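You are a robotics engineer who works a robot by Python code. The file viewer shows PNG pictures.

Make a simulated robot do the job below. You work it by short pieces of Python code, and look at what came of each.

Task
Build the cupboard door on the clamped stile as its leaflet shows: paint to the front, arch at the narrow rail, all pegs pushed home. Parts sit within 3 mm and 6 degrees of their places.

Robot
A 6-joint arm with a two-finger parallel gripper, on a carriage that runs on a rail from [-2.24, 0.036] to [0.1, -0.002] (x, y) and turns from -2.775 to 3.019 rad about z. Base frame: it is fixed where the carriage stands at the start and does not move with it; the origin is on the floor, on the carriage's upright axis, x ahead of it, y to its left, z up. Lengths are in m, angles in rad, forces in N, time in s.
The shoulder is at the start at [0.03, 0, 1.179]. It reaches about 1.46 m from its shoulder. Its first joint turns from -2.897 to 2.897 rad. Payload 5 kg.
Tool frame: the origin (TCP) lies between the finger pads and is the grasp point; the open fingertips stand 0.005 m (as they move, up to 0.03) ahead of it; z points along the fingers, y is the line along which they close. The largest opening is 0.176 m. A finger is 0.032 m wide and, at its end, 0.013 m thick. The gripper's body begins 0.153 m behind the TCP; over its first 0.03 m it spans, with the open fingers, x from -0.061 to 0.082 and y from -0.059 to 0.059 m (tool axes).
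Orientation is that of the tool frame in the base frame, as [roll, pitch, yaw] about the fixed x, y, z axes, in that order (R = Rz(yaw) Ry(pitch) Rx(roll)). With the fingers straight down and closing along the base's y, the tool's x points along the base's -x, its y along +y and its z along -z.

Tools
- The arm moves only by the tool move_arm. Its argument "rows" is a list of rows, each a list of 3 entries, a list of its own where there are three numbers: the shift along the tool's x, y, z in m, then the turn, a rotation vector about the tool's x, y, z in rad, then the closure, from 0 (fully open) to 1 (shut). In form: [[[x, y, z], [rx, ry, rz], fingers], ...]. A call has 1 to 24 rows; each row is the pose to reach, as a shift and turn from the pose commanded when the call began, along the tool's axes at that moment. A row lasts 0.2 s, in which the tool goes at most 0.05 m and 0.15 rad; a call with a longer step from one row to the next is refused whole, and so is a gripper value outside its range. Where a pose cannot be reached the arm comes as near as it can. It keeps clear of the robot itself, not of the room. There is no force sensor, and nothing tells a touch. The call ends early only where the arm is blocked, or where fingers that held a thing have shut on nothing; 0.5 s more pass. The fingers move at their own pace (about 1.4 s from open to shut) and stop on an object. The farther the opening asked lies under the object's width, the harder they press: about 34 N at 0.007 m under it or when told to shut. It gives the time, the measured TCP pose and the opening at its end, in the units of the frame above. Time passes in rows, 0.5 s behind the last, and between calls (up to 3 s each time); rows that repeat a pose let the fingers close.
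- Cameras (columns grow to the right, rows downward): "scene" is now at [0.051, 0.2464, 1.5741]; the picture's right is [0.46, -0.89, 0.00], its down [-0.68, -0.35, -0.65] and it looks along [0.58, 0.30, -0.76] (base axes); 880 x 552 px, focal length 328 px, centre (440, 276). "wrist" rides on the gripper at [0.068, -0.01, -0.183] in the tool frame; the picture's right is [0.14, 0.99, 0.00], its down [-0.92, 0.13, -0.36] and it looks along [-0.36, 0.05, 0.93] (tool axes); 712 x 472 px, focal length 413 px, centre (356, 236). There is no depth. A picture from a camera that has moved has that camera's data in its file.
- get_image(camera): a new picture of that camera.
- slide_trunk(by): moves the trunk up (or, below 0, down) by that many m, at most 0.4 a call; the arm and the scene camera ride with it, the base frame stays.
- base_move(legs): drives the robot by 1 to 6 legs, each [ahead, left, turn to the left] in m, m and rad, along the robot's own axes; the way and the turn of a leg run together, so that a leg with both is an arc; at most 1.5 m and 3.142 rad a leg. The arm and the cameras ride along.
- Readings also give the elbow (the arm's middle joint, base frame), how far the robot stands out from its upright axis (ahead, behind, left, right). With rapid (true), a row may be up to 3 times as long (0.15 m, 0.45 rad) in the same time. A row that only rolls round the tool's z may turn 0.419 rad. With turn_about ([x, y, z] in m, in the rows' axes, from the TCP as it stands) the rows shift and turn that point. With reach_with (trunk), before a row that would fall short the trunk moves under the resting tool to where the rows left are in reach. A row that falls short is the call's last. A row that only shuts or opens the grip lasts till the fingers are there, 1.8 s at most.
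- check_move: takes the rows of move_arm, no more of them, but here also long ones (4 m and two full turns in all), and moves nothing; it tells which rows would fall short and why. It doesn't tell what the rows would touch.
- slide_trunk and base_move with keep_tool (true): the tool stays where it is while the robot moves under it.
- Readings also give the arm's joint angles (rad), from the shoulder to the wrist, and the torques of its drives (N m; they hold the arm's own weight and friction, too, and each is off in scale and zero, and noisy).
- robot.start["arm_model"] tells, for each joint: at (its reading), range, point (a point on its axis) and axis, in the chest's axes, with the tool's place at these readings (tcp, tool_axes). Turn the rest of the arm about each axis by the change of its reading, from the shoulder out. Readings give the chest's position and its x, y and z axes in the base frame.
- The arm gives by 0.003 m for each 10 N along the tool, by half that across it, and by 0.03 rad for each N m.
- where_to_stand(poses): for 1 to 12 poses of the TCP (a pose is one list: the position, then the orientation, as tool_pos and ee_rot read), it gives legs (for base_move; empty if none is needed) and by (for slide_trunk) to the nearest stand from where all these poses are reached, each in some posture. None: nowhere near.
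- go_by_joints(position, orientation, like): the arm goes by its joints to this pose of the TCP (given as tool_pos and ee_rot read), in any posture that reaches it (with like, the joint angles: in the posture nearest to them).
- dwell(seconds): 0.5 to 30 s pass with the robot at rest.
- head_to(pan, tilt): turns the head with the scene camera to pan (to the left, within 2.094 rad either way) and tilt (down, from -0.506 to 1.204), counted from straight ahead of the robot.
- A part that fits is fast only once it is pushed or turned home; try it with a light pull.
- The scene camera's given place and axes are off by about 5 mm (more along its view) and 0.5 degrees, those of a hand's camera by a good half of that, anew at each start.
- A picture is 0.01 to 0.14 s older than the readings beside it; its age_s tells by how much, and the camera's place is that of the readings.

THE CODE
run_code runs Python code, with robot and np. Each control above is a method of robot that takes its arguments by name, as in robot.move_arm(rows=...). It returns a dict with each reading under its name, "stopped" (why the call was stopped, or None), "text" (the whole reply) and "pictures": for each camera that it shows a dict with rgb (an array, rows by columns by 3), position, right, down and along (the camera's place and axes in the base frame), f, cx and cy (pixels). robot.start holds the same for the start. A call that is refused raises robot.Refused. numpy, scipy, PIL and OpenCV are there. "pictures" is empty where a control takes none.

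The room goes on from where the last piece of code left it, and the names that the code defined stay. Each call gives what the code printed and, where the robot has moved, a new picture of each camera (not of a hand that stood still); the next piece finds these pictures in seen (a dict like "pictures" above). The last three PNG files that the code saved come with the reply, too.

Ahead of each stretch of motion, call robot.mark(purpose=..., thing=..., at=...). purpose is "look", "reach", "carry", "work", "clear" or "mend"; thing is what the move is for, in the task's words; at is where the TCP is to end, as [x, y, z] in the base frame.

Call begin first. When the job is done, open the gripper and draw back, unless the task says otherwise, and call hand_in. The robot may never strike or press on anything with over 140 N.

Request:
begin()

```text
The code runs in /workdir/runs/start0.
time: 0.0
tool_pos: [0.5871, 0.3089, 1.1522]
ee_rot: [3.141, -0.001, 3.14]
grip_width: 0.1758
joint angles: [-0.506, 0.349, 0.0, 1.977, 0.0, 0.817, 0.506]
joint torques: [-5.75, -43.82, 3.37, -17.77, 0.54, 0.14, -0.02]
elbow: [0.2584, 0.126, 1.7722]
trunk travel left (down, up): [-0.146, 0.204]
robot x, y, heading: [0.0034, -0.0015, 0.002]
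stands out: [0.659, 2.472, 0.429, 0.247]
chest position: [-0.0012, -0.0003, 1.1789]
chest axes: [[1.0, 0.0, 0.0], [0.0, 1.0, 0.0], [0.0, 0.0, 1.0]]
head pan, tilt: [0.475, 0.862]
at 0 s; pictures: scene, wrist
```

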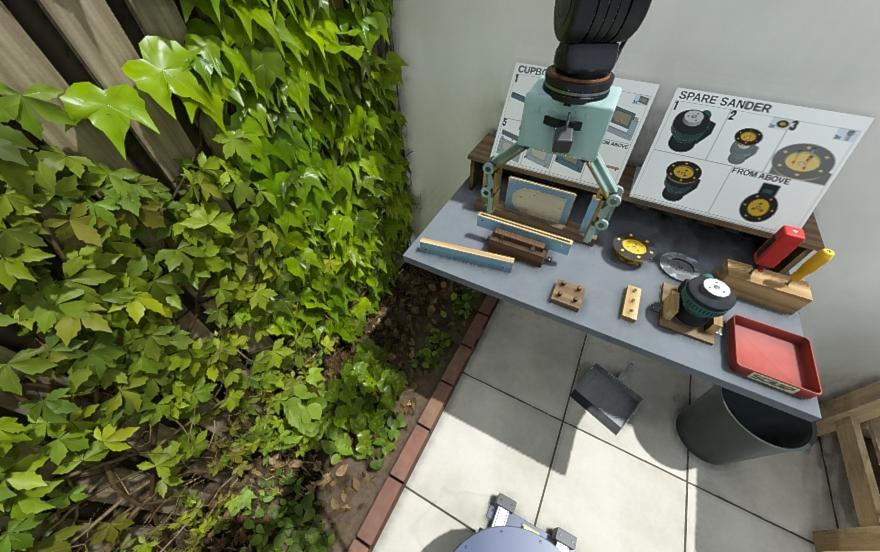

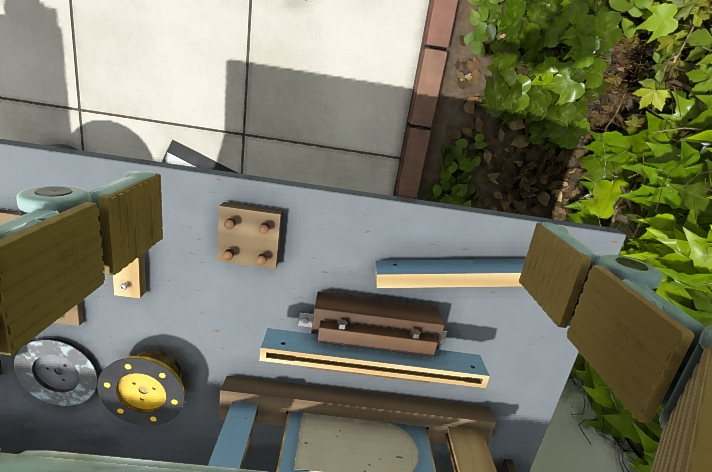

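```python
from PIL import Image
import json
s=robot.start
for k,v in s.items():
    if k not in('pictures',): print(k,':',v)
for c,p in s['pictures'].items():
    print(c,{k:v for k,v in p.items() if k!='rgb'})
def crop(p,box,sc,name):
    im=Image.fromarray(p['rgb'] if isinstance(p,dict) else p).crop(box)
    im=im.resize((int(im.width*sc),int(im.height*sc)),Image.LANCZOS); im.save(name)
crop(s['pictures']['scene'],(400,40,700,330),4,'a.png')
crop(s['pictures']['wrist'],(190,180,560,472),3,'b.png')
```

```text
stopped : None
text : time: 0.0
tool_pos: [0.5871, 0.3089, 1.1522]
ee_rot: [3.141, -0.001, 3.14]
grip_width: 0.1758
joint angles: [-0.506, 0.349, 0.0, 1.977, 0.0, 0.817, 0.506]
joint torques: [-5.75, -43.82, 3.37, -17.77, 0.54, 0.14, -0.02]
elbow: [0.2584, 0.126, 1.7722]
trunk travel left (down, up): [-0.146, 0.204]
robot x, y, heading: [0.0034, -0.0015, 0.002]
stands out: [0.659, 2.472, 0.429, 0.247]
chest position: [-0.0012, -0.0003, 1.1789]
chest axes: [[1.0, 0.0, 0.0], [0.0, 1.0, 0.0], [0.0, 0.0, 1.0]]
head pan, tilt: [0.475, 0.862]
time : 0.0
tool_pos : [0.5871, 0.3089, 1.1522]
ee_rot : [3.141, -0.001, 3.14]
grip_width : 0.1758
joint angles : [-0.506, 0.349, 0.0, 1.977, 0.0, 0.817, 0.506]
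joint torques : [-5.75, -43.82, 3.37, -17.77, 0.54, 0.14, -0.02]
elbow : [0.2584, 0.126, 1.7722]
trunk travel left (down, up) : [-0.146, 0.204]
robot x, y, heading : [0.0034, -0.0015, 0.002]
stands out : [0.659, 2.472, 0.429, 0.247]
chest position : [-0.0012, -0.0003, 1.1789]
chest axes : [[1.0, 0.0, 0.0], [0.0, 1.0, 0.0], [0.0, 0.0, 1.0]]
head pan, tilt : [0.475, 0.862]
arm_model : {'at': [-0.50632, 0.34854, 0.0, 1.97676, 0.0, 0.81629, 0.50632], 'range': [[-2.86234, 2.86234], [-1.46608, 2.05949], [0.0, 0.0], [0.03491, 2.56563], [-2.86234, 2.86234], [-2.00713, 2.00713], [-3.00197, 3.00197]], 'point': [[0.03, 0.0, -0.178], [0.03, 0.0, 0.0], [0.0882, 0.0323, 0.1832], [0.261, 0.1281, 0.5952], [0.3839, 0.1962, 0.5249], [0.5877, 0.3093, 0.3058], [0.5877, 0.3093, 0.2358]], 'axis': [[0.0, 0.0, -1.0], [-0.485, 0.8745, 0.0], [0.0, 0.0, 0.0], [-0.485, 0.8745, 0.0], [0.6372, 0.3534, -0.6849], [-0.485, 0.8745, 0.0], [0.0, 0.0, -1.0]], 'slides': [False, False, False, False, False, False, False], 'tcp': [0.5877, 0.3093, -0.0272], 'tool_axes': [[-1.0, 0.0, 0.0], [0.0, 1.0, 0.0], [0.0, 0.0, -1.0]]}
scene {'position': array([0.051 , 0.2464, 1.5741]), 'right': array([ 0.4565, -0.8897,  0.    ]), 'down': array([-0.6754, -0.3465, -0.6509]), 'along': array([ 0.5791,  0.2971, -0.7592]), 'f': 327.7, 'cx': 440.0, 'cy': 276.0, 'age_s': 0.08}
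wrist {'position': array([0.5194, 0.2993, 1.3334]), 'right': array([-0.1379,  0.9904, -0.0017]), 'down': array([0.9229, 0.1291, 0.3629]), 'along': array([ 0.3596,  0.0485, -0.9318]), 'f': 412.7, 'cx': 356.0, 'cy': 236.0, 'age_s': 0.096}
at 0 s; pictures: a.png, b.png
```

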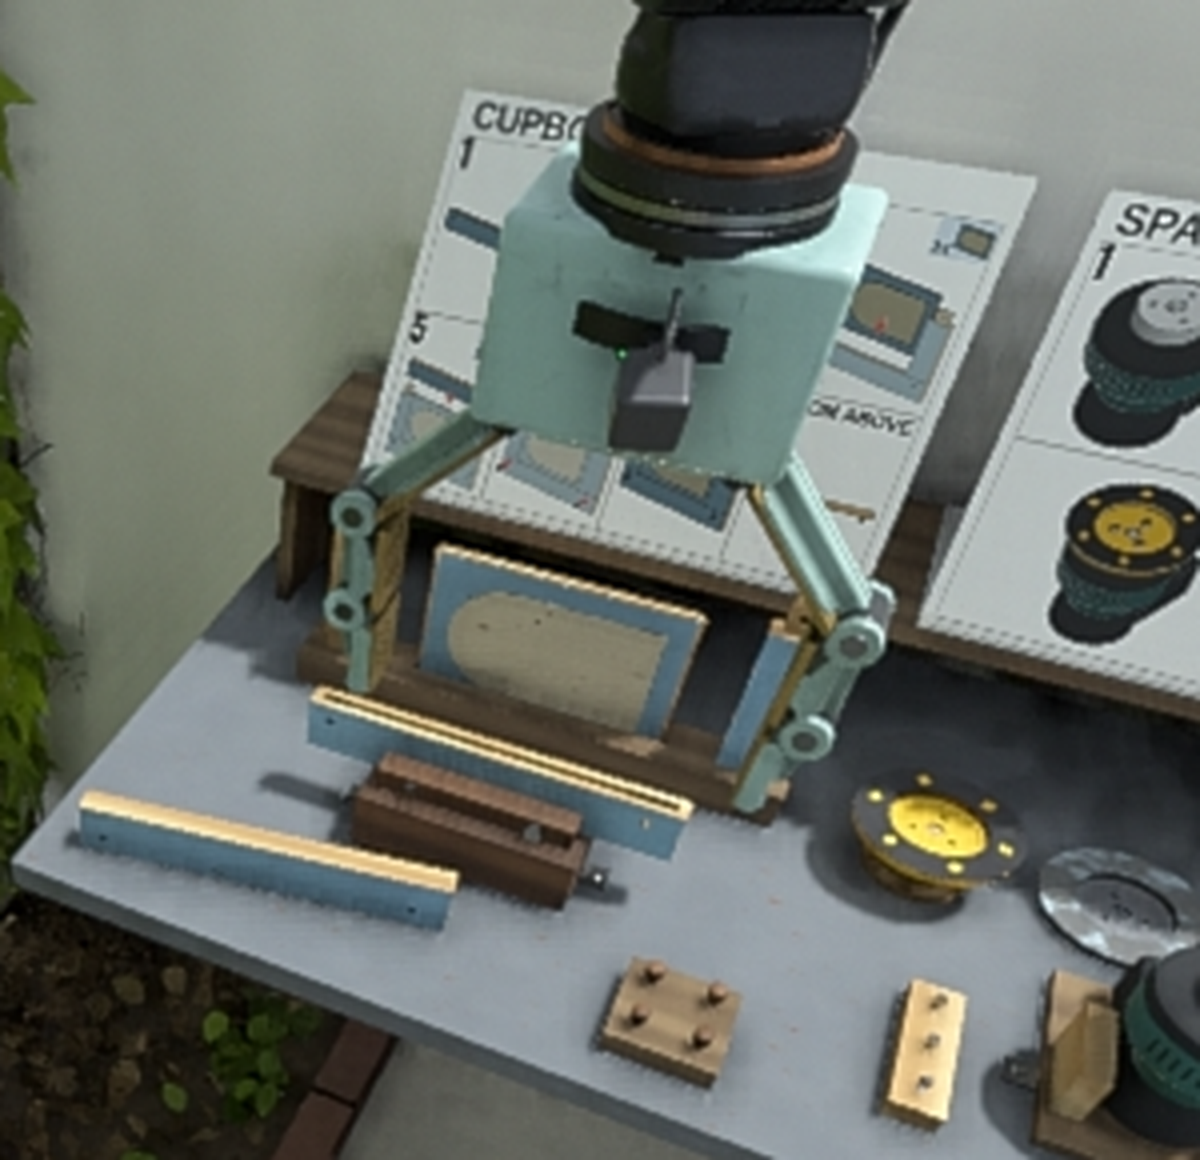

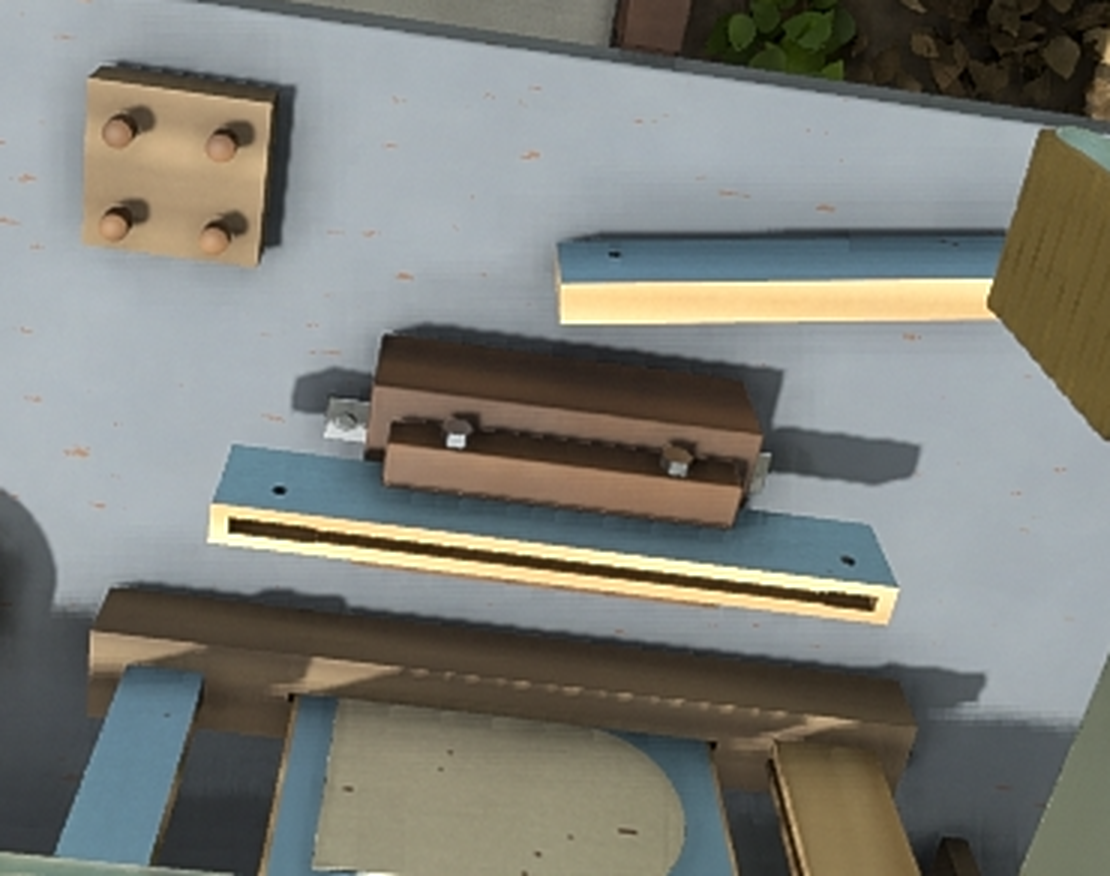

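```python
from scipy.spatial.transform import Rotation as Rot
import cv2
np.set_printoptions(precision=4,suppress=True,linewidth=150)
def ray(p,u,v):
    d=np.array(p['along'])+np.array(p['right'])*(u-p['cx'])/p['f']+np.array(p['down'])*(v-p['cy'])/p['f']
    return np.array(p['position']),d/np.linalg.norm(d)
def proj(p,X):
    d=np.asarray(X,float)-p['position']
    z=d@p['along']
    return np.stack([p['cx']+p['f']*(d@p['right'])/z,p['cy']+p['f']*(d@p['down'])/z],-1)
def tri(obs):
    A=np.zeros((3,3));b=np.zeros(3)
    for p,u,v in obs:
        o,d=ray(p,u,v);M=np.eye(3)-np.outer(d,d);A+=M;b+=M@o
    X=np.linalg.solve(A,b)
    return X,[np.round(proj(p,X)-[u,v],1) for p,u,v in obs]
def onpl(p,u,v,ax,val):
    o,d=ray(p,u,v);return o+d*(val-o[ax])/d[ax]
S0=s['pictures']['scene'];W0=s['pictures']['wrist']
def a(u,v):return (S0,400+u/4,40+v/4)
def b(u,v):return (W0,190+u/3,180+v/3)
for n,o in dict(stile_top_Rfront=[a(689,815),b(211,505)],stile_top_Lfront=[a(312,699),b(898,588)],
  holeL=[a(330,721),b(848,560)],holeR=[a(645,823),b(279,490)],
  st2_Rtopfront=[a(455,890),b(561,283)],st2_Rbot=[a(442,929),b(559,243)],st2hole=[a(411,910),b(614,254)],
  peg=[a(637,1015),b(222,146)],peg2=[a(717,992),b(114,226)],blockc=[a(714,1073),b(88,79)],
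  ).items(): print(n,*tri(o))
```

```text
stile_top_Rfront [0.8567 0.2211 0.8979] [array([-0.7,  0.1]), array([-1.5,  0.6])]
stile_top_Lfront [0.8602 0.5227 0.894 ] [array([-0.1, -0.1]), array([-0.2, -0.2])]
holeL [0.8625 0.5059 0.8757] [array([-0., -0.]), array([-0.2, -0.1])]
holeR [0.863  0.2472 0.8731] [array([-0.3,  0.1]), array([-0.7,  0.2])]
st2_Rtopfront [0.758  0.3584 0.8445] [array([-0.4, -0.1]), array([-0.9, -0.1])]
st2_Rbot [0.7615 0.3609 0.7944] [array([-0.2, -0.1]), array([-0.5, -0.1])]
st2hole [0.7579 0.3866 0.807 ] [array([0., 0.]), array([0.1, 0. ])]
peg [0.7246 0.2034 0.8188] [array([-0.1,  0. ]), array([-0.1,  0. ])]
peg2 [0.7689 0.1573 0.8224] [array([-0.3,  0.1]), array([-0.6,  0.2])]
blockc [0.704  0.1419 0.812 ] [array([-0.1,  0. ]), array([-0.1,  0. ])]
at 0 s; pictures: none, as the robot has not moved
```

```python
for n,(u,v) in dict(shelf_foot=(290,598),tab=(15,862),tab2=(200,640)).items(): print(n,onpl(S0,400+u/4,40+v/4,2,0.793))
for x in (1.12,1.16,1.2,1.25,1.3):
    print(x,[onpl(S0,400+u/4,40+v/4,0,x) for u,v in [(468,91),(1036,178),(880,585),(362,470)]])
for x in (0.98,1.0,1.02,1.04):
    print(x,[onpl(S0,400+u/4,40+v/4,0,x) for u,v in [(438,548),(705,620),(420,668),(665,738),(775,632)]])
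print(tri([a(420,668),b(716,745)]),tri([a(665,738),b(292,697)]))
```

```text
shelf_foot [1.1184 0.6458 0.793 ]
tab [0.6716 0.7    0.793 ]
tab2 [1.0137 0.6963 0.793 ]
1.12 [array([1.12  , 0.5441, 1.2554]), array([1.12  , 0.167 , 1.2574]), array([1.12  , 0.1445, 0.9622]), array([1.12  , 0.5877, 0.9475])]
1.16 [array([1.16  , 0.5552, 1.2435]), array([1.16  , 0.164 , 1.2456]), array([1.16  , 0.1407, 0.9393]), array([1.16  , 0.6004, 0.9241])]
1.2 [array([1.2   , 0.5664, 1.2316]), array([1.2   , 0.1611, 1.2337]), array([1.2   , 0.1369, 0.9164]), array([1.2   , 0.6132, 0.9006])]
1.25 [array([1.25  , 0.5803, 1.2167]), array([1.25  , 0.1573, 1.2189]), array([1.25  , 0.1322, 0.8877]), array([1.25  , 0.6292, 0.8713])]
1.3 [array([1.3   , 0.5942, 1.2018]), array([1.3   , 0.1536, 1.2041]), array([1.3   , 0.1274, 0.8591]), array([1.3   , 0.6451, 0.842 ])]
0.98 [array([0.98  , 0.4714, 0.9802]), array([0.98  , 0.2591, 0.9802]), array([0.98  , 0.4679, 0.8622]), array([0.98  , 0.2559, 0.8654]), array([0.98  , 0.2095, 0.9857])]
1.0 [array([1.    , 0.4762, 0.9674]), array([1.    , 0.2594, 0.9674]), array([1.    , 0.4727, 0.8469]), array([1.    , 0.2561, 0.8501]), array([1.    , 0.2087, 0.973 ])]
1.02 [array([1.02  , 0.4811, 0.9546]), array([1.02  , 0.2597, 0.9546]), array([1.02  , 0.4775, 0.8315]), array([1.02  , 0.2563, 0.8349]), array([1.02  , 0.208 , 0.9604])]
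1.04 [array([1.04  , 0.4859, 0.9418]), array([1.04  , 0.26  , 0.9418]), array([1.04  , 0.4822, 0.8162]), array([1.04  , 0.2565, 0.8196]), array([1.04  , 0.2072, 0.9477])]
(array([1.0121, 0.4786, 0.8399]), [array([-0.7, -0.7]), array([-2.1, -1.4])]) (array([1.0217, 0.2581, 0.8325]), [array([-0.6,  0.1]), array([-1.2,  0.5])])
at 0 s; pictures: none, as the robot has not moved
```

```python
from scipy.spatial.transform import Slerp
def RE(e):return Rot.from_euler('xyz',e)
DOWN=Rot.from_matrix(np.diag([-1.,1,-1]))
def RZ(d):return Rot.from_euler('z',d,degrees=True)
def RY(d):return Rot.from_euler('y',d,degrees=True)
def RX(d):return Rot.from_euler('x',d,degrees=True)
class St:pass
C=St();C.p=np.array(s['tool_pos']);C.R=RE(s['ee_rot']);C.g=0.0;C.last=s
def clo(w):return float(np.clip(1-w/0.176,0,1))
def plan(wps,p0=None,R0=None,g0=None):
    # wps: (pos,R,closure,step)
    p,R,g=(C.p,C.R,C.g) if p0 is None else (p0,R0,g0)
    out=[]
    for w in wps:
        p1=p if w[0] is None else np.array(w[0],float);R1=R if w[1] is None else w[1];g1=g if w[2] is None else w[2]
        st=w[3] if len(w)>3 else 0.045
        n=max(1,int(np.ceil(max(np.linalg.norm(p1-p)/st,(R.inv()*R1).magnitude()/0.14)-1e-9)))
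        rv=(R.inv()*R1).as_rotvec()
        for i in range(1,n+1):
            t=i/n;out.append((p+(p1-p)*t,R*Rot.from_rotvec(rv*t),g+(g1-g)*t))
        p,R,g=p1,R1,g1
    return out
def torows(seq):
    return [[C.R.inv().apply(p-C.p).tolist(),(C.R.inv()*R).as_rotvec().tolist(),float(np.clip(g,0,1))] for p,R,g in seq]
def show(r):
    Rm=RE(r['ee_rot'])
    print('t',r['time'],'pos',r['tool_pos'],'err mm',np.round((np.array(r['tool_pos'])-C.p)*1e3,1),'roterr deg',np.round(np.degrees((Rm*C.R.inv()).as_rotvec()),2),'w',r['grip_width'],'stopped',r['stopped'])
    print('  q',r['joint angles'],'tau',r['joint torques'])
def go(*wps):
    seq=plan(wps)
    while seq:
        n=len(seq); k=int(np.ceil(n/np.ceil(n/24)))
        part,seq=seq[:k],seq[k:]
        r=robot.move_arm(rows=torows(part))
        C.p,C.R,C.g=part[-1];C.last=r
        show(r)
        if r['stopped']:
            print(r['text']);break
    return r
def chk(*wps):
    seq=[];p,R=C.p,C.R
    for w in wps:
        p=p if w[0] is None else np.array(w[0],float);R=R if w[1] is None else w[1];seq.append((p,R,C.g))
    print(robot.check_move(rows=torows(seq))['text'])
Rl=RY(-42)*DOWN*RZ(7)
pl=[0.91,0.37,1.18]
chk((pl,Rl))
robot.mark(purpose='look',thing='leaflet of the cupboard door',at=pl)
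r=go((pl,Rl,0))
print(r['text'],r['pictures'].keys())
```

```text
every row is in reach
t 2.2 pos [0.9096, 0.3706, 1.178] err mm [-0.4  0.6 -2. ] roterr deg [-0.03  0.26  0.23] w 0.1758 stopped None
  q [-0.513, 0.546, 0.0, 1.763, -1.114, 0.37, 1.602] tau [-6.13, -58.54, 2.14, -20.98, 0.57, -0.1, -0.47]
time: 2.2
tool_pos: [0.9096, 0.3706, 1.178]
ee_rot: [3.034, 0.722, 2.983]
grip_width: 0.1758
joint angles: [-0.513, 0.546, 0.0, 1.763, -1.114, 0.37, 1.602]
joint torques: [-6.13, -58.54, 2.14, -20.98, 0.57, -0.1, -0.47]
elbow: [0.3561, 0.1858, 1.7099]
joints allow a turn about the tool's z of: [1.396, -4.538]
trunk travel left (down, up): [-0.146, 0.204]
robot x, y, heading: [0.0033, -0.0015, 0.002]
stands out: [0.932, 2.472, 0.491, 0.247]
chest position: [-0.001, -0.0001, 1.1789]
chest axes: [[1.0, 0.0, -0.0002], [0.0, 1.0, -0.0001], [0.0002, 0.0001, 1.0]]
head pan, tilt: [0.475, 0.862] dict_keys([])
at 2 s; pictures: scene, wrist
```

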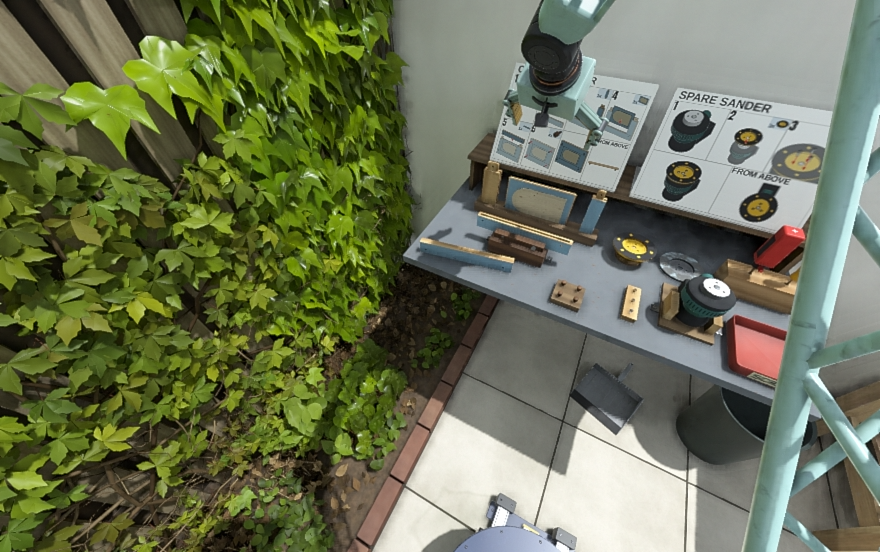

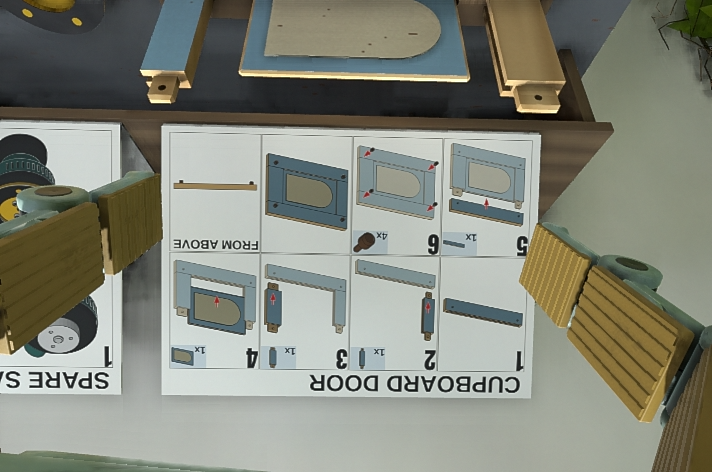

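```python
S1=seen['scene'];W1=seen['wrist']
def avg(cam,n=6):
    ps=[robot.get_image(camera=cam)['pictures'][cam] for i in range(n)]
    p=dict(ps[-1]);p['rgb']=np.mean([q['rgb'].astype(float) for q in ps],0).round().astype(np.uint8);return p
im=Image.fromarray(W1['rgb']).crop((155,120,545,400)).rotate(180).resize((1560,1120),Image.LANCZOS);im.save('a.png')
im=Image.fromarray(W1['rgb']).crop((120,0,590,130)).rotate(180).resize((1880,520),Image.LANCZOS);im.save('b.png')
crop(S1,(400,140,640,320),6,'c.png')
```

```text
at 2 s; pictures: a.png, b.png, c.png
```

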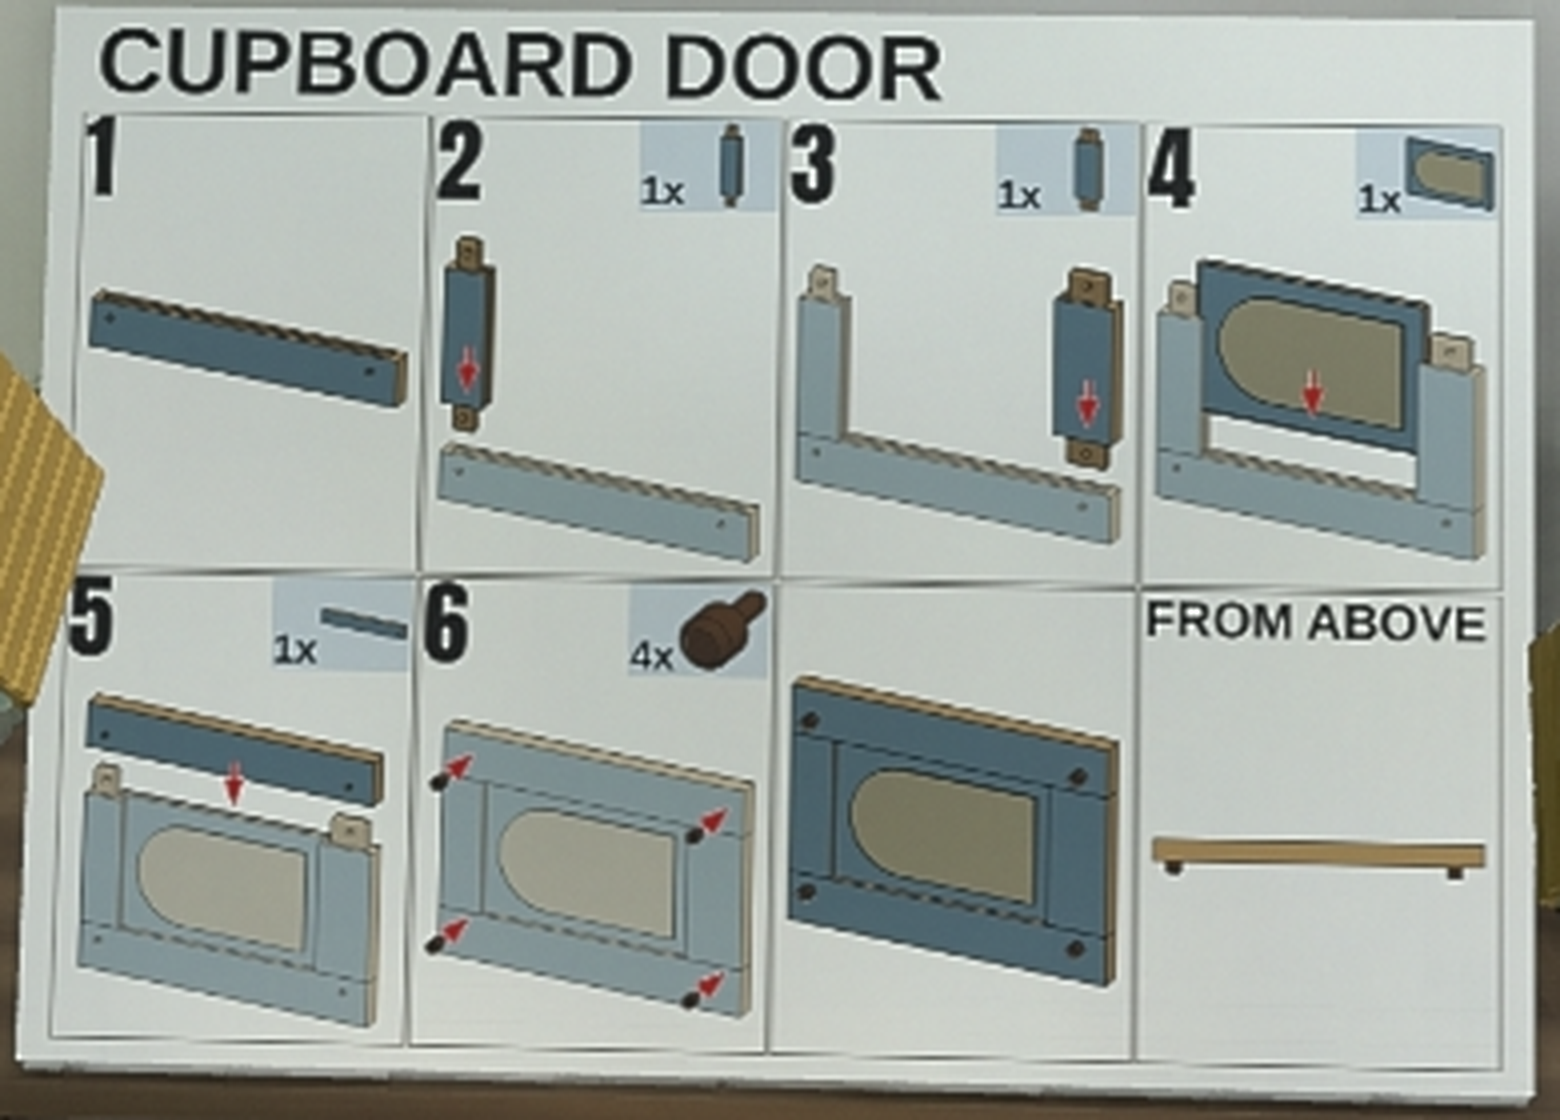

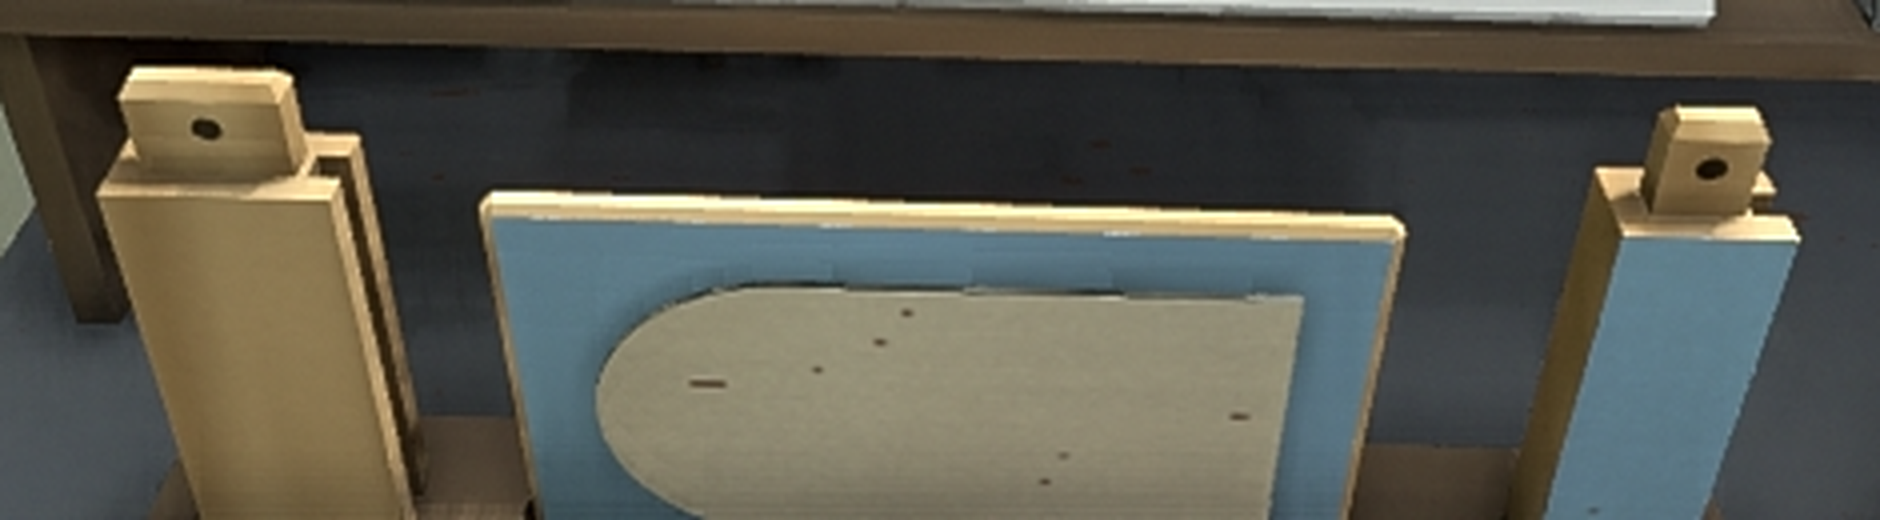

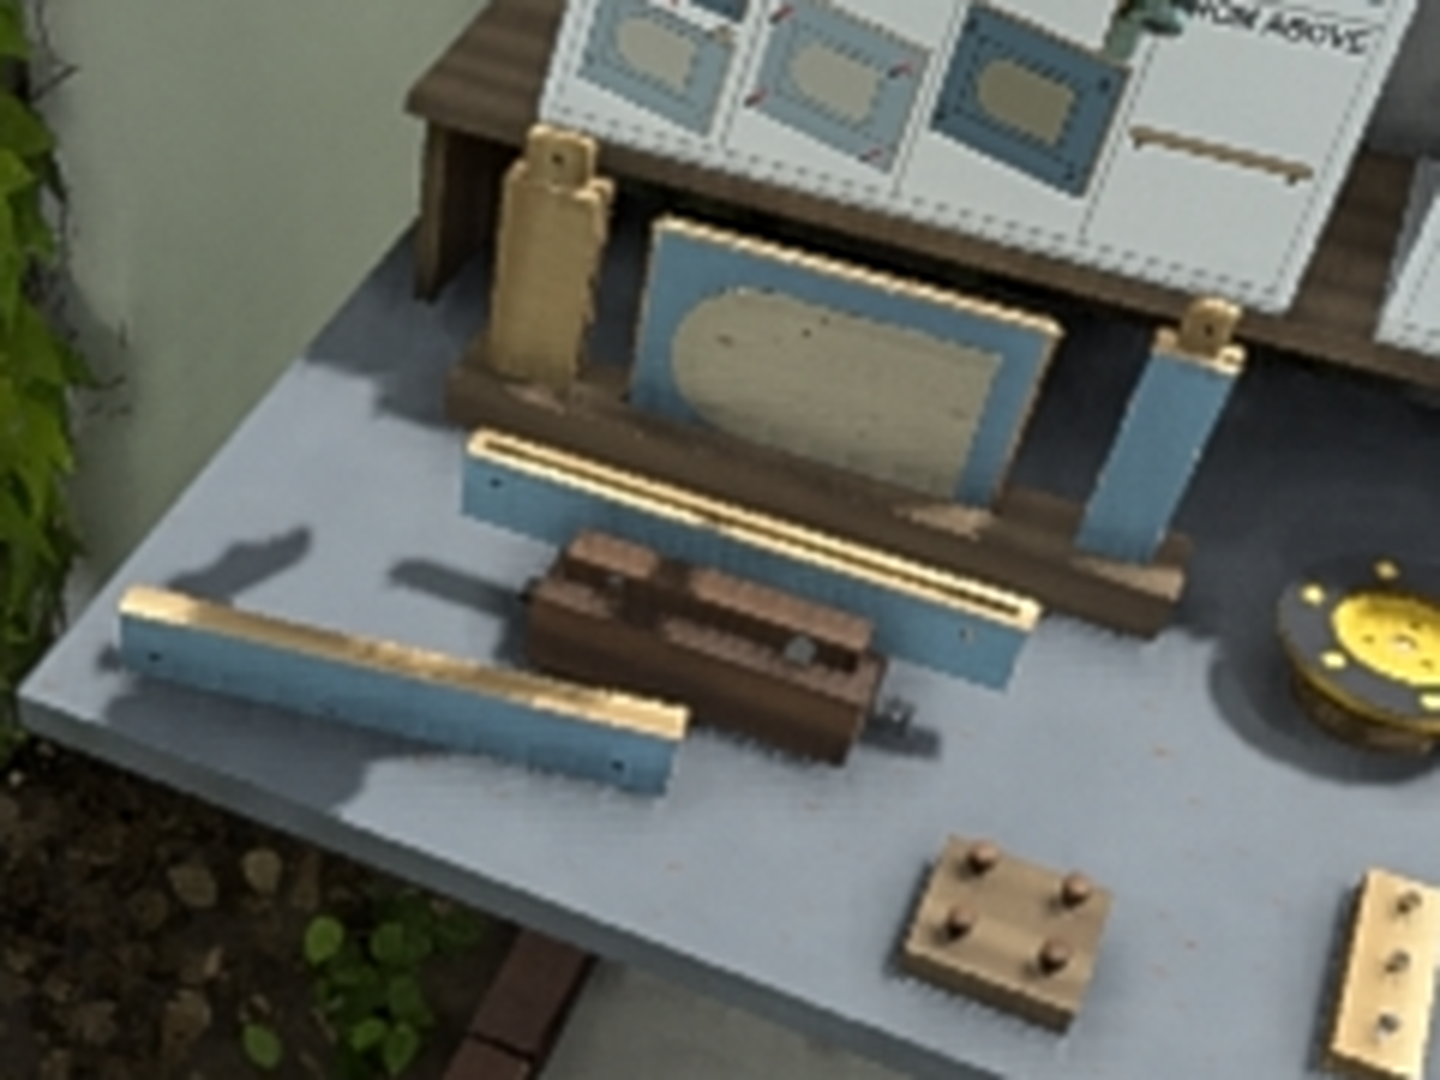

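```python
def c(u,v):return (S1,400+u/6,140+v/6)
def w1(u,v):return (W1,590-u/4,130-v/4)
for n,o in dict(nh=[c(1209,329),w1(1711,168)],wh=[c(558,158),w1(206,128)],
 nsl=[c(1153,355),w1(1622,238)],nsr=[c(1236,376),w1(1799,240)],
 pl=[c(661,232),w1(492,216)],pr=[c(1052,336),w1(1395,240)],
 spot=[b(627,831),w1(708,384)],spot2=[b(348,789),w1(1240,416)],spot3=[b(450,752),w1(1044,482)],fc=[b(313,870),w1(1303,297)],
 ).items(): print(n,*tri(o))
for n,(u,v) in dict(nh=(1711,168),nsl=(1622,238),nsr=(1799,240),wsl=(100,196),wsr=(331,201),pl=(492,216),pr=(1395,240)).items():
    print(n,onpl(*w1(u,v),0,1.005))
print(W1['position'],W1['right'],W1['down'],W1['along'])
p1=robot.get_image(camera='wrist');print(p1.keys());p1=p1['pictures']['wrist']
print(p1['position'],np.std(p1['rgb'].astype(float)-W1['rgb']))
```

```text
nh [1.0119 0.1925 0.981 ] [array([-0.4,  0.3]), array([-0.9,  1.4])]
wh [1.0166 0.5412 0.9784] [array([0.3, 0.3]), array([1.3, 0.8])]
nsl [1.0058 0.2119 0.9636] [array([-0.1,  0.1]), array([-0.3,  0.4])]
nsr [1.0061 0.1714 0.964 ] [array([-0.2,  0.1]), array([-0.3,  0.6])]
pl [1.0154 0.4764 0.9519] [array([0.2, 0.1]), array([0.6, 0.1])]
pr [1.0107 0.2617 0.9559] [array([-0.1,  0.1]), array([-0.3,  0.4])]
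spot [1.004  0.4258 0.908 ] [array([-0.7,  0.2]), array([ 1. , -0.4])]
spot2 [1.0025 0.2949 0.9024] [array([-0.4,  0.3]), array([ 0.5, -0.4])]
spot3 [1.0043 0.3417 0.873 ] [array([-0.4,  0.2]), array([ 0.6, -0.4])]
fc [1.0001 0.2849 0.9477] [array([-0.3,  0.3]), array([ 0.5, -0.4])]
nh [1.005  0.1973 0.9864]
nsl [1.005  0.2126 0.964 ]
nsr [1.005  0.1724 0.9645]
wsl [1.005  0.5618 0.9674]
wsr [1.005  0.5085 0.9673]
pl [1.005  0.4719 0.9636]
pr [1.005  0.2641 0.9618]
[0.7347 0.3687 1.2687] [-0.0157  0.9998 -0.0111] [0.4538 0.0169 0.891 ] [ 0.891  0.009 -0.454]
dict_keys(['stopped', 'text', 'taken', 'pictures'])
[0.7347 0.3687 1.2687] 2.9474453745951035
at 2 s; pictures: none, as the robot has not moved
```

```python
A=RZ(90)*DOWN;B=RZ(-90)*DOWN
V={}
def snap(name,n=6):
    p=avg('wrist',n);r=C.last
    p['tp']=np.array(r['tool_pos']);p['tR']=RE(r['ee_rot']);p['w']=r['grip_width'];p['q']=r['joint angles'];V[name]=p
    q=avg('scene',n);V['s'+name]=q
    return p
W0=dict(W0);W0['tp']=np.array(s['tool_pos']);W0['tR']=RE(s['ee_rot']);V['0']=W0;V['s0']=S0
snap('1')
robot.mark(purpose='reach',thing='narrow rail',at=[1.015,0.192,0.96])
r=go(([1.015,0.192,1.06],A,clo(0.07)))
snap('2')
for k in '012':
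    p=V[k];print(p['tR'].inv().apply(p['position']-p['tp']),p['tR'].inv().apply(p['along']),p['tR'].inv().apply(p['right']))
crop(V['2'],(0,0,712,472),2.5,'a.png')
```

```text
t 5.8 pos [1.0165, 0.1919, 1.0596] err mm [ 1.5 -0.1 -0.4] roterr deg [0.23 0.38 0.1 ] w 0.0695 stopped None
  q [-0.19, 0.944, 0.0, 1.0, 0.005, 1.203, -1.384] tau [-6.21, -77.9, 2.62, -21.73, 0.55, 0.04, -0.07]
[ 0.0679 -0.0096 -0.1811] [-0.3605  0.0485  0.9315] [0.1395 0.9902 0.0024]
[ 0.0694 -0.0098 -0.1841] [-0.3592  0.0498  0.932 ] [0.1375 0.9905 0.0001]
[ 0.0681 -0.0096 -0.1823] [-0.3573  0.0493  0.9327] [0.1388 0.9903 0.0009]
at 6 s; pictures: scene, wrist, a.png
```

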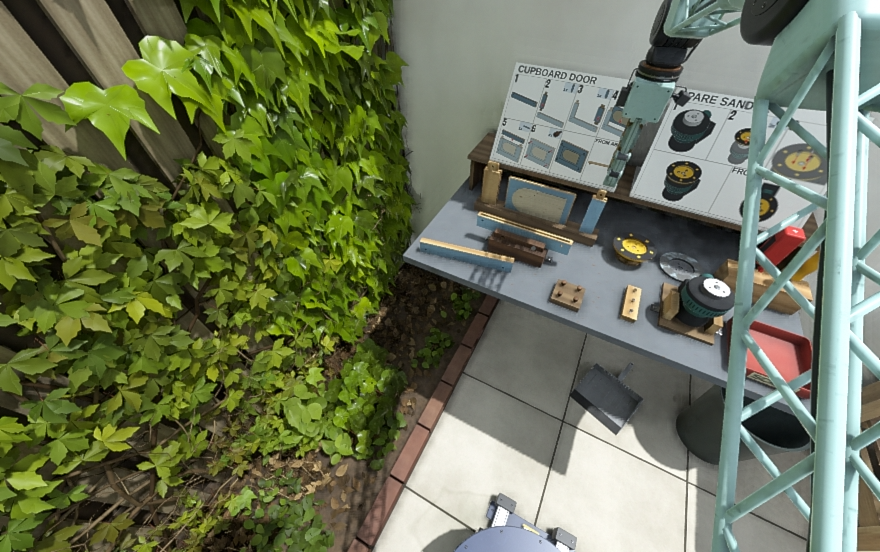

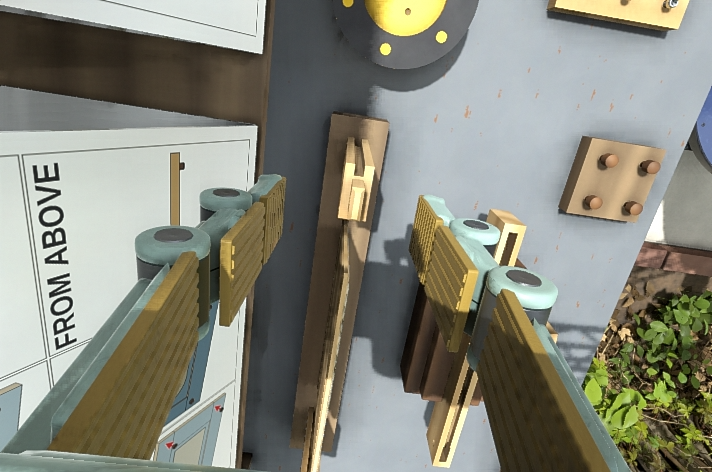

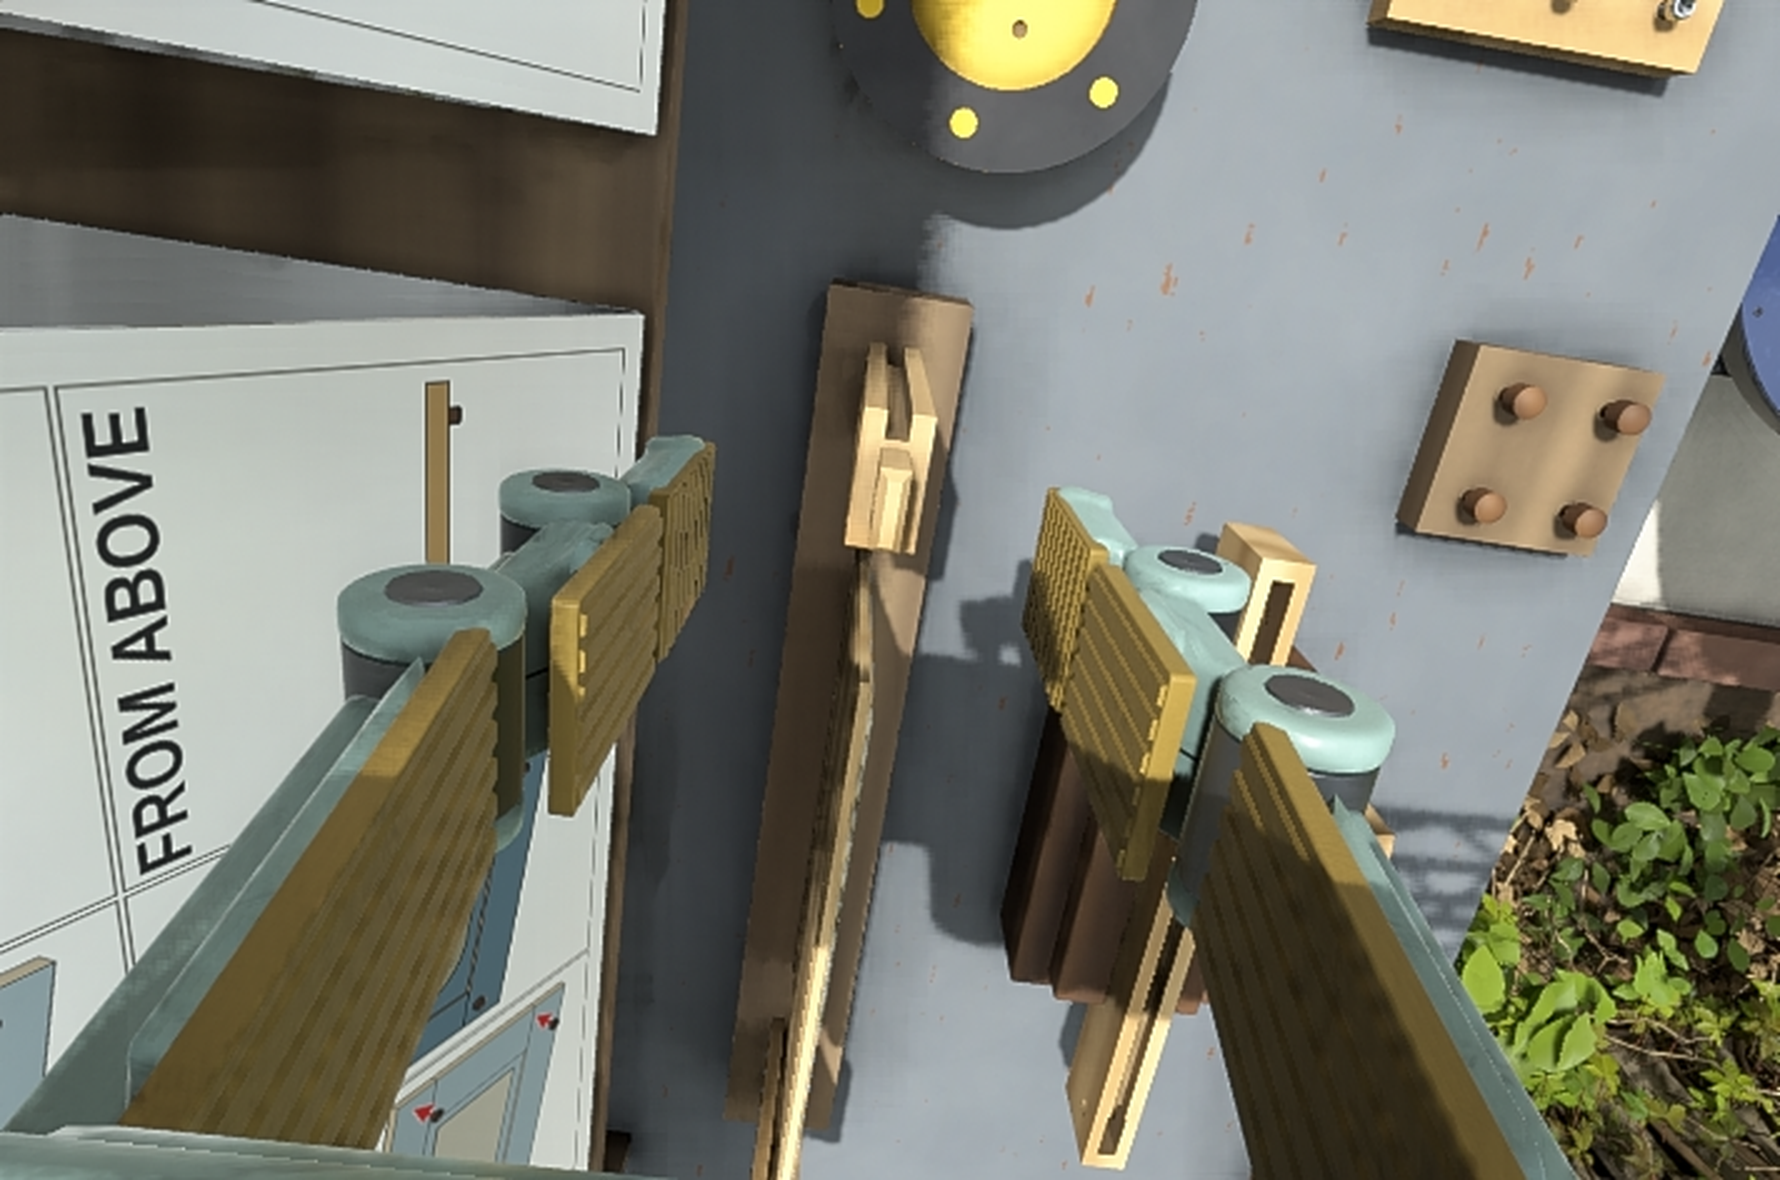

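```python
g=robot.get_image(camera='wrist');print(g['text'],g['taken'])
print({k:v for k,v in g['pictures']['wrist'].items() if k!='rgb'})
print({k:v for k,v in seen['wrist'].items() if k!='rgb'})
print({k:v for k,v in V['2'].items() if k!='rgb'})
for k in '012':print(V['s'+k]['position'],V['s'+k]['along'],V['s'+k]['right'])
print(C.last['text'])
AM=s['arm_model']
def fk(q):
    T=np.eye(4)
    for i in range(7):
        ax=np.array(AM['axis'][i]);
        if np.linalg.norm(ax)<.5:continue
        R=Rot.from_rotvec(ax/np.linalg.norm(ax)*(q[i]-AM['at'][i])).as_matrix();pt=np.array(AM['point'][i])
        M=np.eye(4);M[:3,:3]=R;M[:3,3]=pt-R@pt;T=T@M
    return T[:3,:3]@AM['tcp']+T[:3,3],Rot.from_matrix(T[:3,:3]@np.array(AM['tool_axes']).T)
for k in '12':
    p,R=fk(V[k]['q']);print(p+[-0.001,-0.0001,1.1789],V[k]['tp'],np.degrees((R*V[k]['tR'].inv()).as_rotvec()))
def zoom(items,name='a.png',half=20,sc=10,cols=4):
    # items: (view,u,v,label)
    from PIL import ImageDraw
    n=len(items);rows=(n+cols-1)//cols;w=2*half*sc
    out=Image.new('RGB',(min(n,cols)*w,rows*w))
    for i,(p,u,v,lab) in enumerate(items):
        u0=int(round(u))-half;v0=int(round(v))-half
        im=Image.fromarray(p['rgb']).crop((u0,v0,u0+2*half,v0+2*half)).resize((w,w),Image.BICUBIC)
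        d=ImageDraw.Draw(im);X=(u-u0)*sc;Y=(v-v0)*sc
        for dx,dy in((1,0),(-1,0),(0,1),(0,-1)):d.line((X+4*dx,Y+4*dy,X+14*dx,Y+14*dy),fill=(255,0,0))
        d.text((3,3),f'{lab} {u:.1f},{v:.1f}',fill=(0,255,0))
        out.paste(im,((i%cols)*w,(i//cols)*w))
    out.save(name)
crop(V['2'],(320,100,420,240),9,'a.png')
crop(V['2'],(400,20,712,260),5,'b.png')
crop(V['0'],(90,170,400,430),5,'c.png')
```

```text
taken 
{'position': array([1.0274, 0.1231, 1.2416]), 'right': array([-0.99  , -0.1406,  0.0051]), 'down': array([-0.1291,  0.922 ,  0.3652]), 'along': array([-0.0561,  0.3609, -0.9309]), 'f': 412.7, 'cx': 356.0, 'cy': 236.0, 'age_s': 0.095}
{'position': array([1.0274, 0.1231, 1.2416]), 'right': array([-0.99  , -0.1406,  0.0051]), 'down': array([-0.1291,  0.922 ,  0.3652]), 'along': array([-0.0561,  0.3609, -0.9309]), 'f': 412.7, 'cx': 356.0, 'cy': 236.0, 'age_s': 0.095}
{'position': array([1.0274, 0.1231, 1.2416]), 'right': array([-0.99  , -0.1406,  0.0051]), 'down': array([-0.1291,  0.922 ,  0.3652]), 'along': array([-0.0561,  0.3609, -0.9309]), 'f': 412.7, 'cx': 356.0, 'cy': 236.0, 'age_s': 0.095, 'tp': array([1.0165, 0.1919, 1.0596]), 'tR': Rotation.from_matrix(array([[ 0.0018, -1.    , -0.0066],
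                            [-1.    , -0.0018,  0.004 ],
                            [-0.004 ,  0.0066, -1.    ]])), 'w': 0.0695, 'q': [-0.19, 0.944, 0.0, 1.0, 0.005, 1.203, -1.384]}
[0.051  0.2464 1.5741] [ 0.5791  0.2971 -0.7592] [ 0.4565 -0.8897  0.    ]
[0.0513 0.2467 1.5741] [ 0.5789  0.297  -0.7593] [ 0.4565 -0.8897  0.    ]
[0.051  0.2465 1.5742] [ 0.5791  0.2971 -0.7592] [ 0.4565 -0.8897  0.    ]
time: 5.8
tool_pos: [1.0165, 0.1919, 1.0596]
ee_rot: [3.135, 0.004, -1.569]
grip_width: 0.0695
joint angles: [-0.19, 0.944, 0.0, 1.0, 0.005, 1.203, -1.384]
joint torques: [-6.21, -77.9, 2.62, -21.73, 0.55, 0.04, -0.07]
elbow: [0.5709, 0.1049, 1.5246]
joints allow a turn about the tool's z of: [4.363, -1.571]
trunk travel left (down, up): [-0.146, 0.204]
robot x, y, heading: [0.0034, -0.0015, 0.002]
stands out: [1.081, 2.472, 0.392, 0.247]
chest position: [-0.0012, -0.0003, 1.1789]
chest axes: [[1.0, 0.0, 0.0], [0.0, 1.0, 0.0], [0.0, 0.0, 1.0]]
head pan, tilt: [0.475, 0.862]
[0.9079 0.371  1.1792] [0.9096 0.3706 1.178 ] [ 0.0486 -0.0661  0.0112]
[1.0158 0.1913 1.0609] [1.0165 0.1919 1.0596] [-0.0247 -0.0234 -0.0238]
at 6 s; pictures: a.png, b.png, c.png
```

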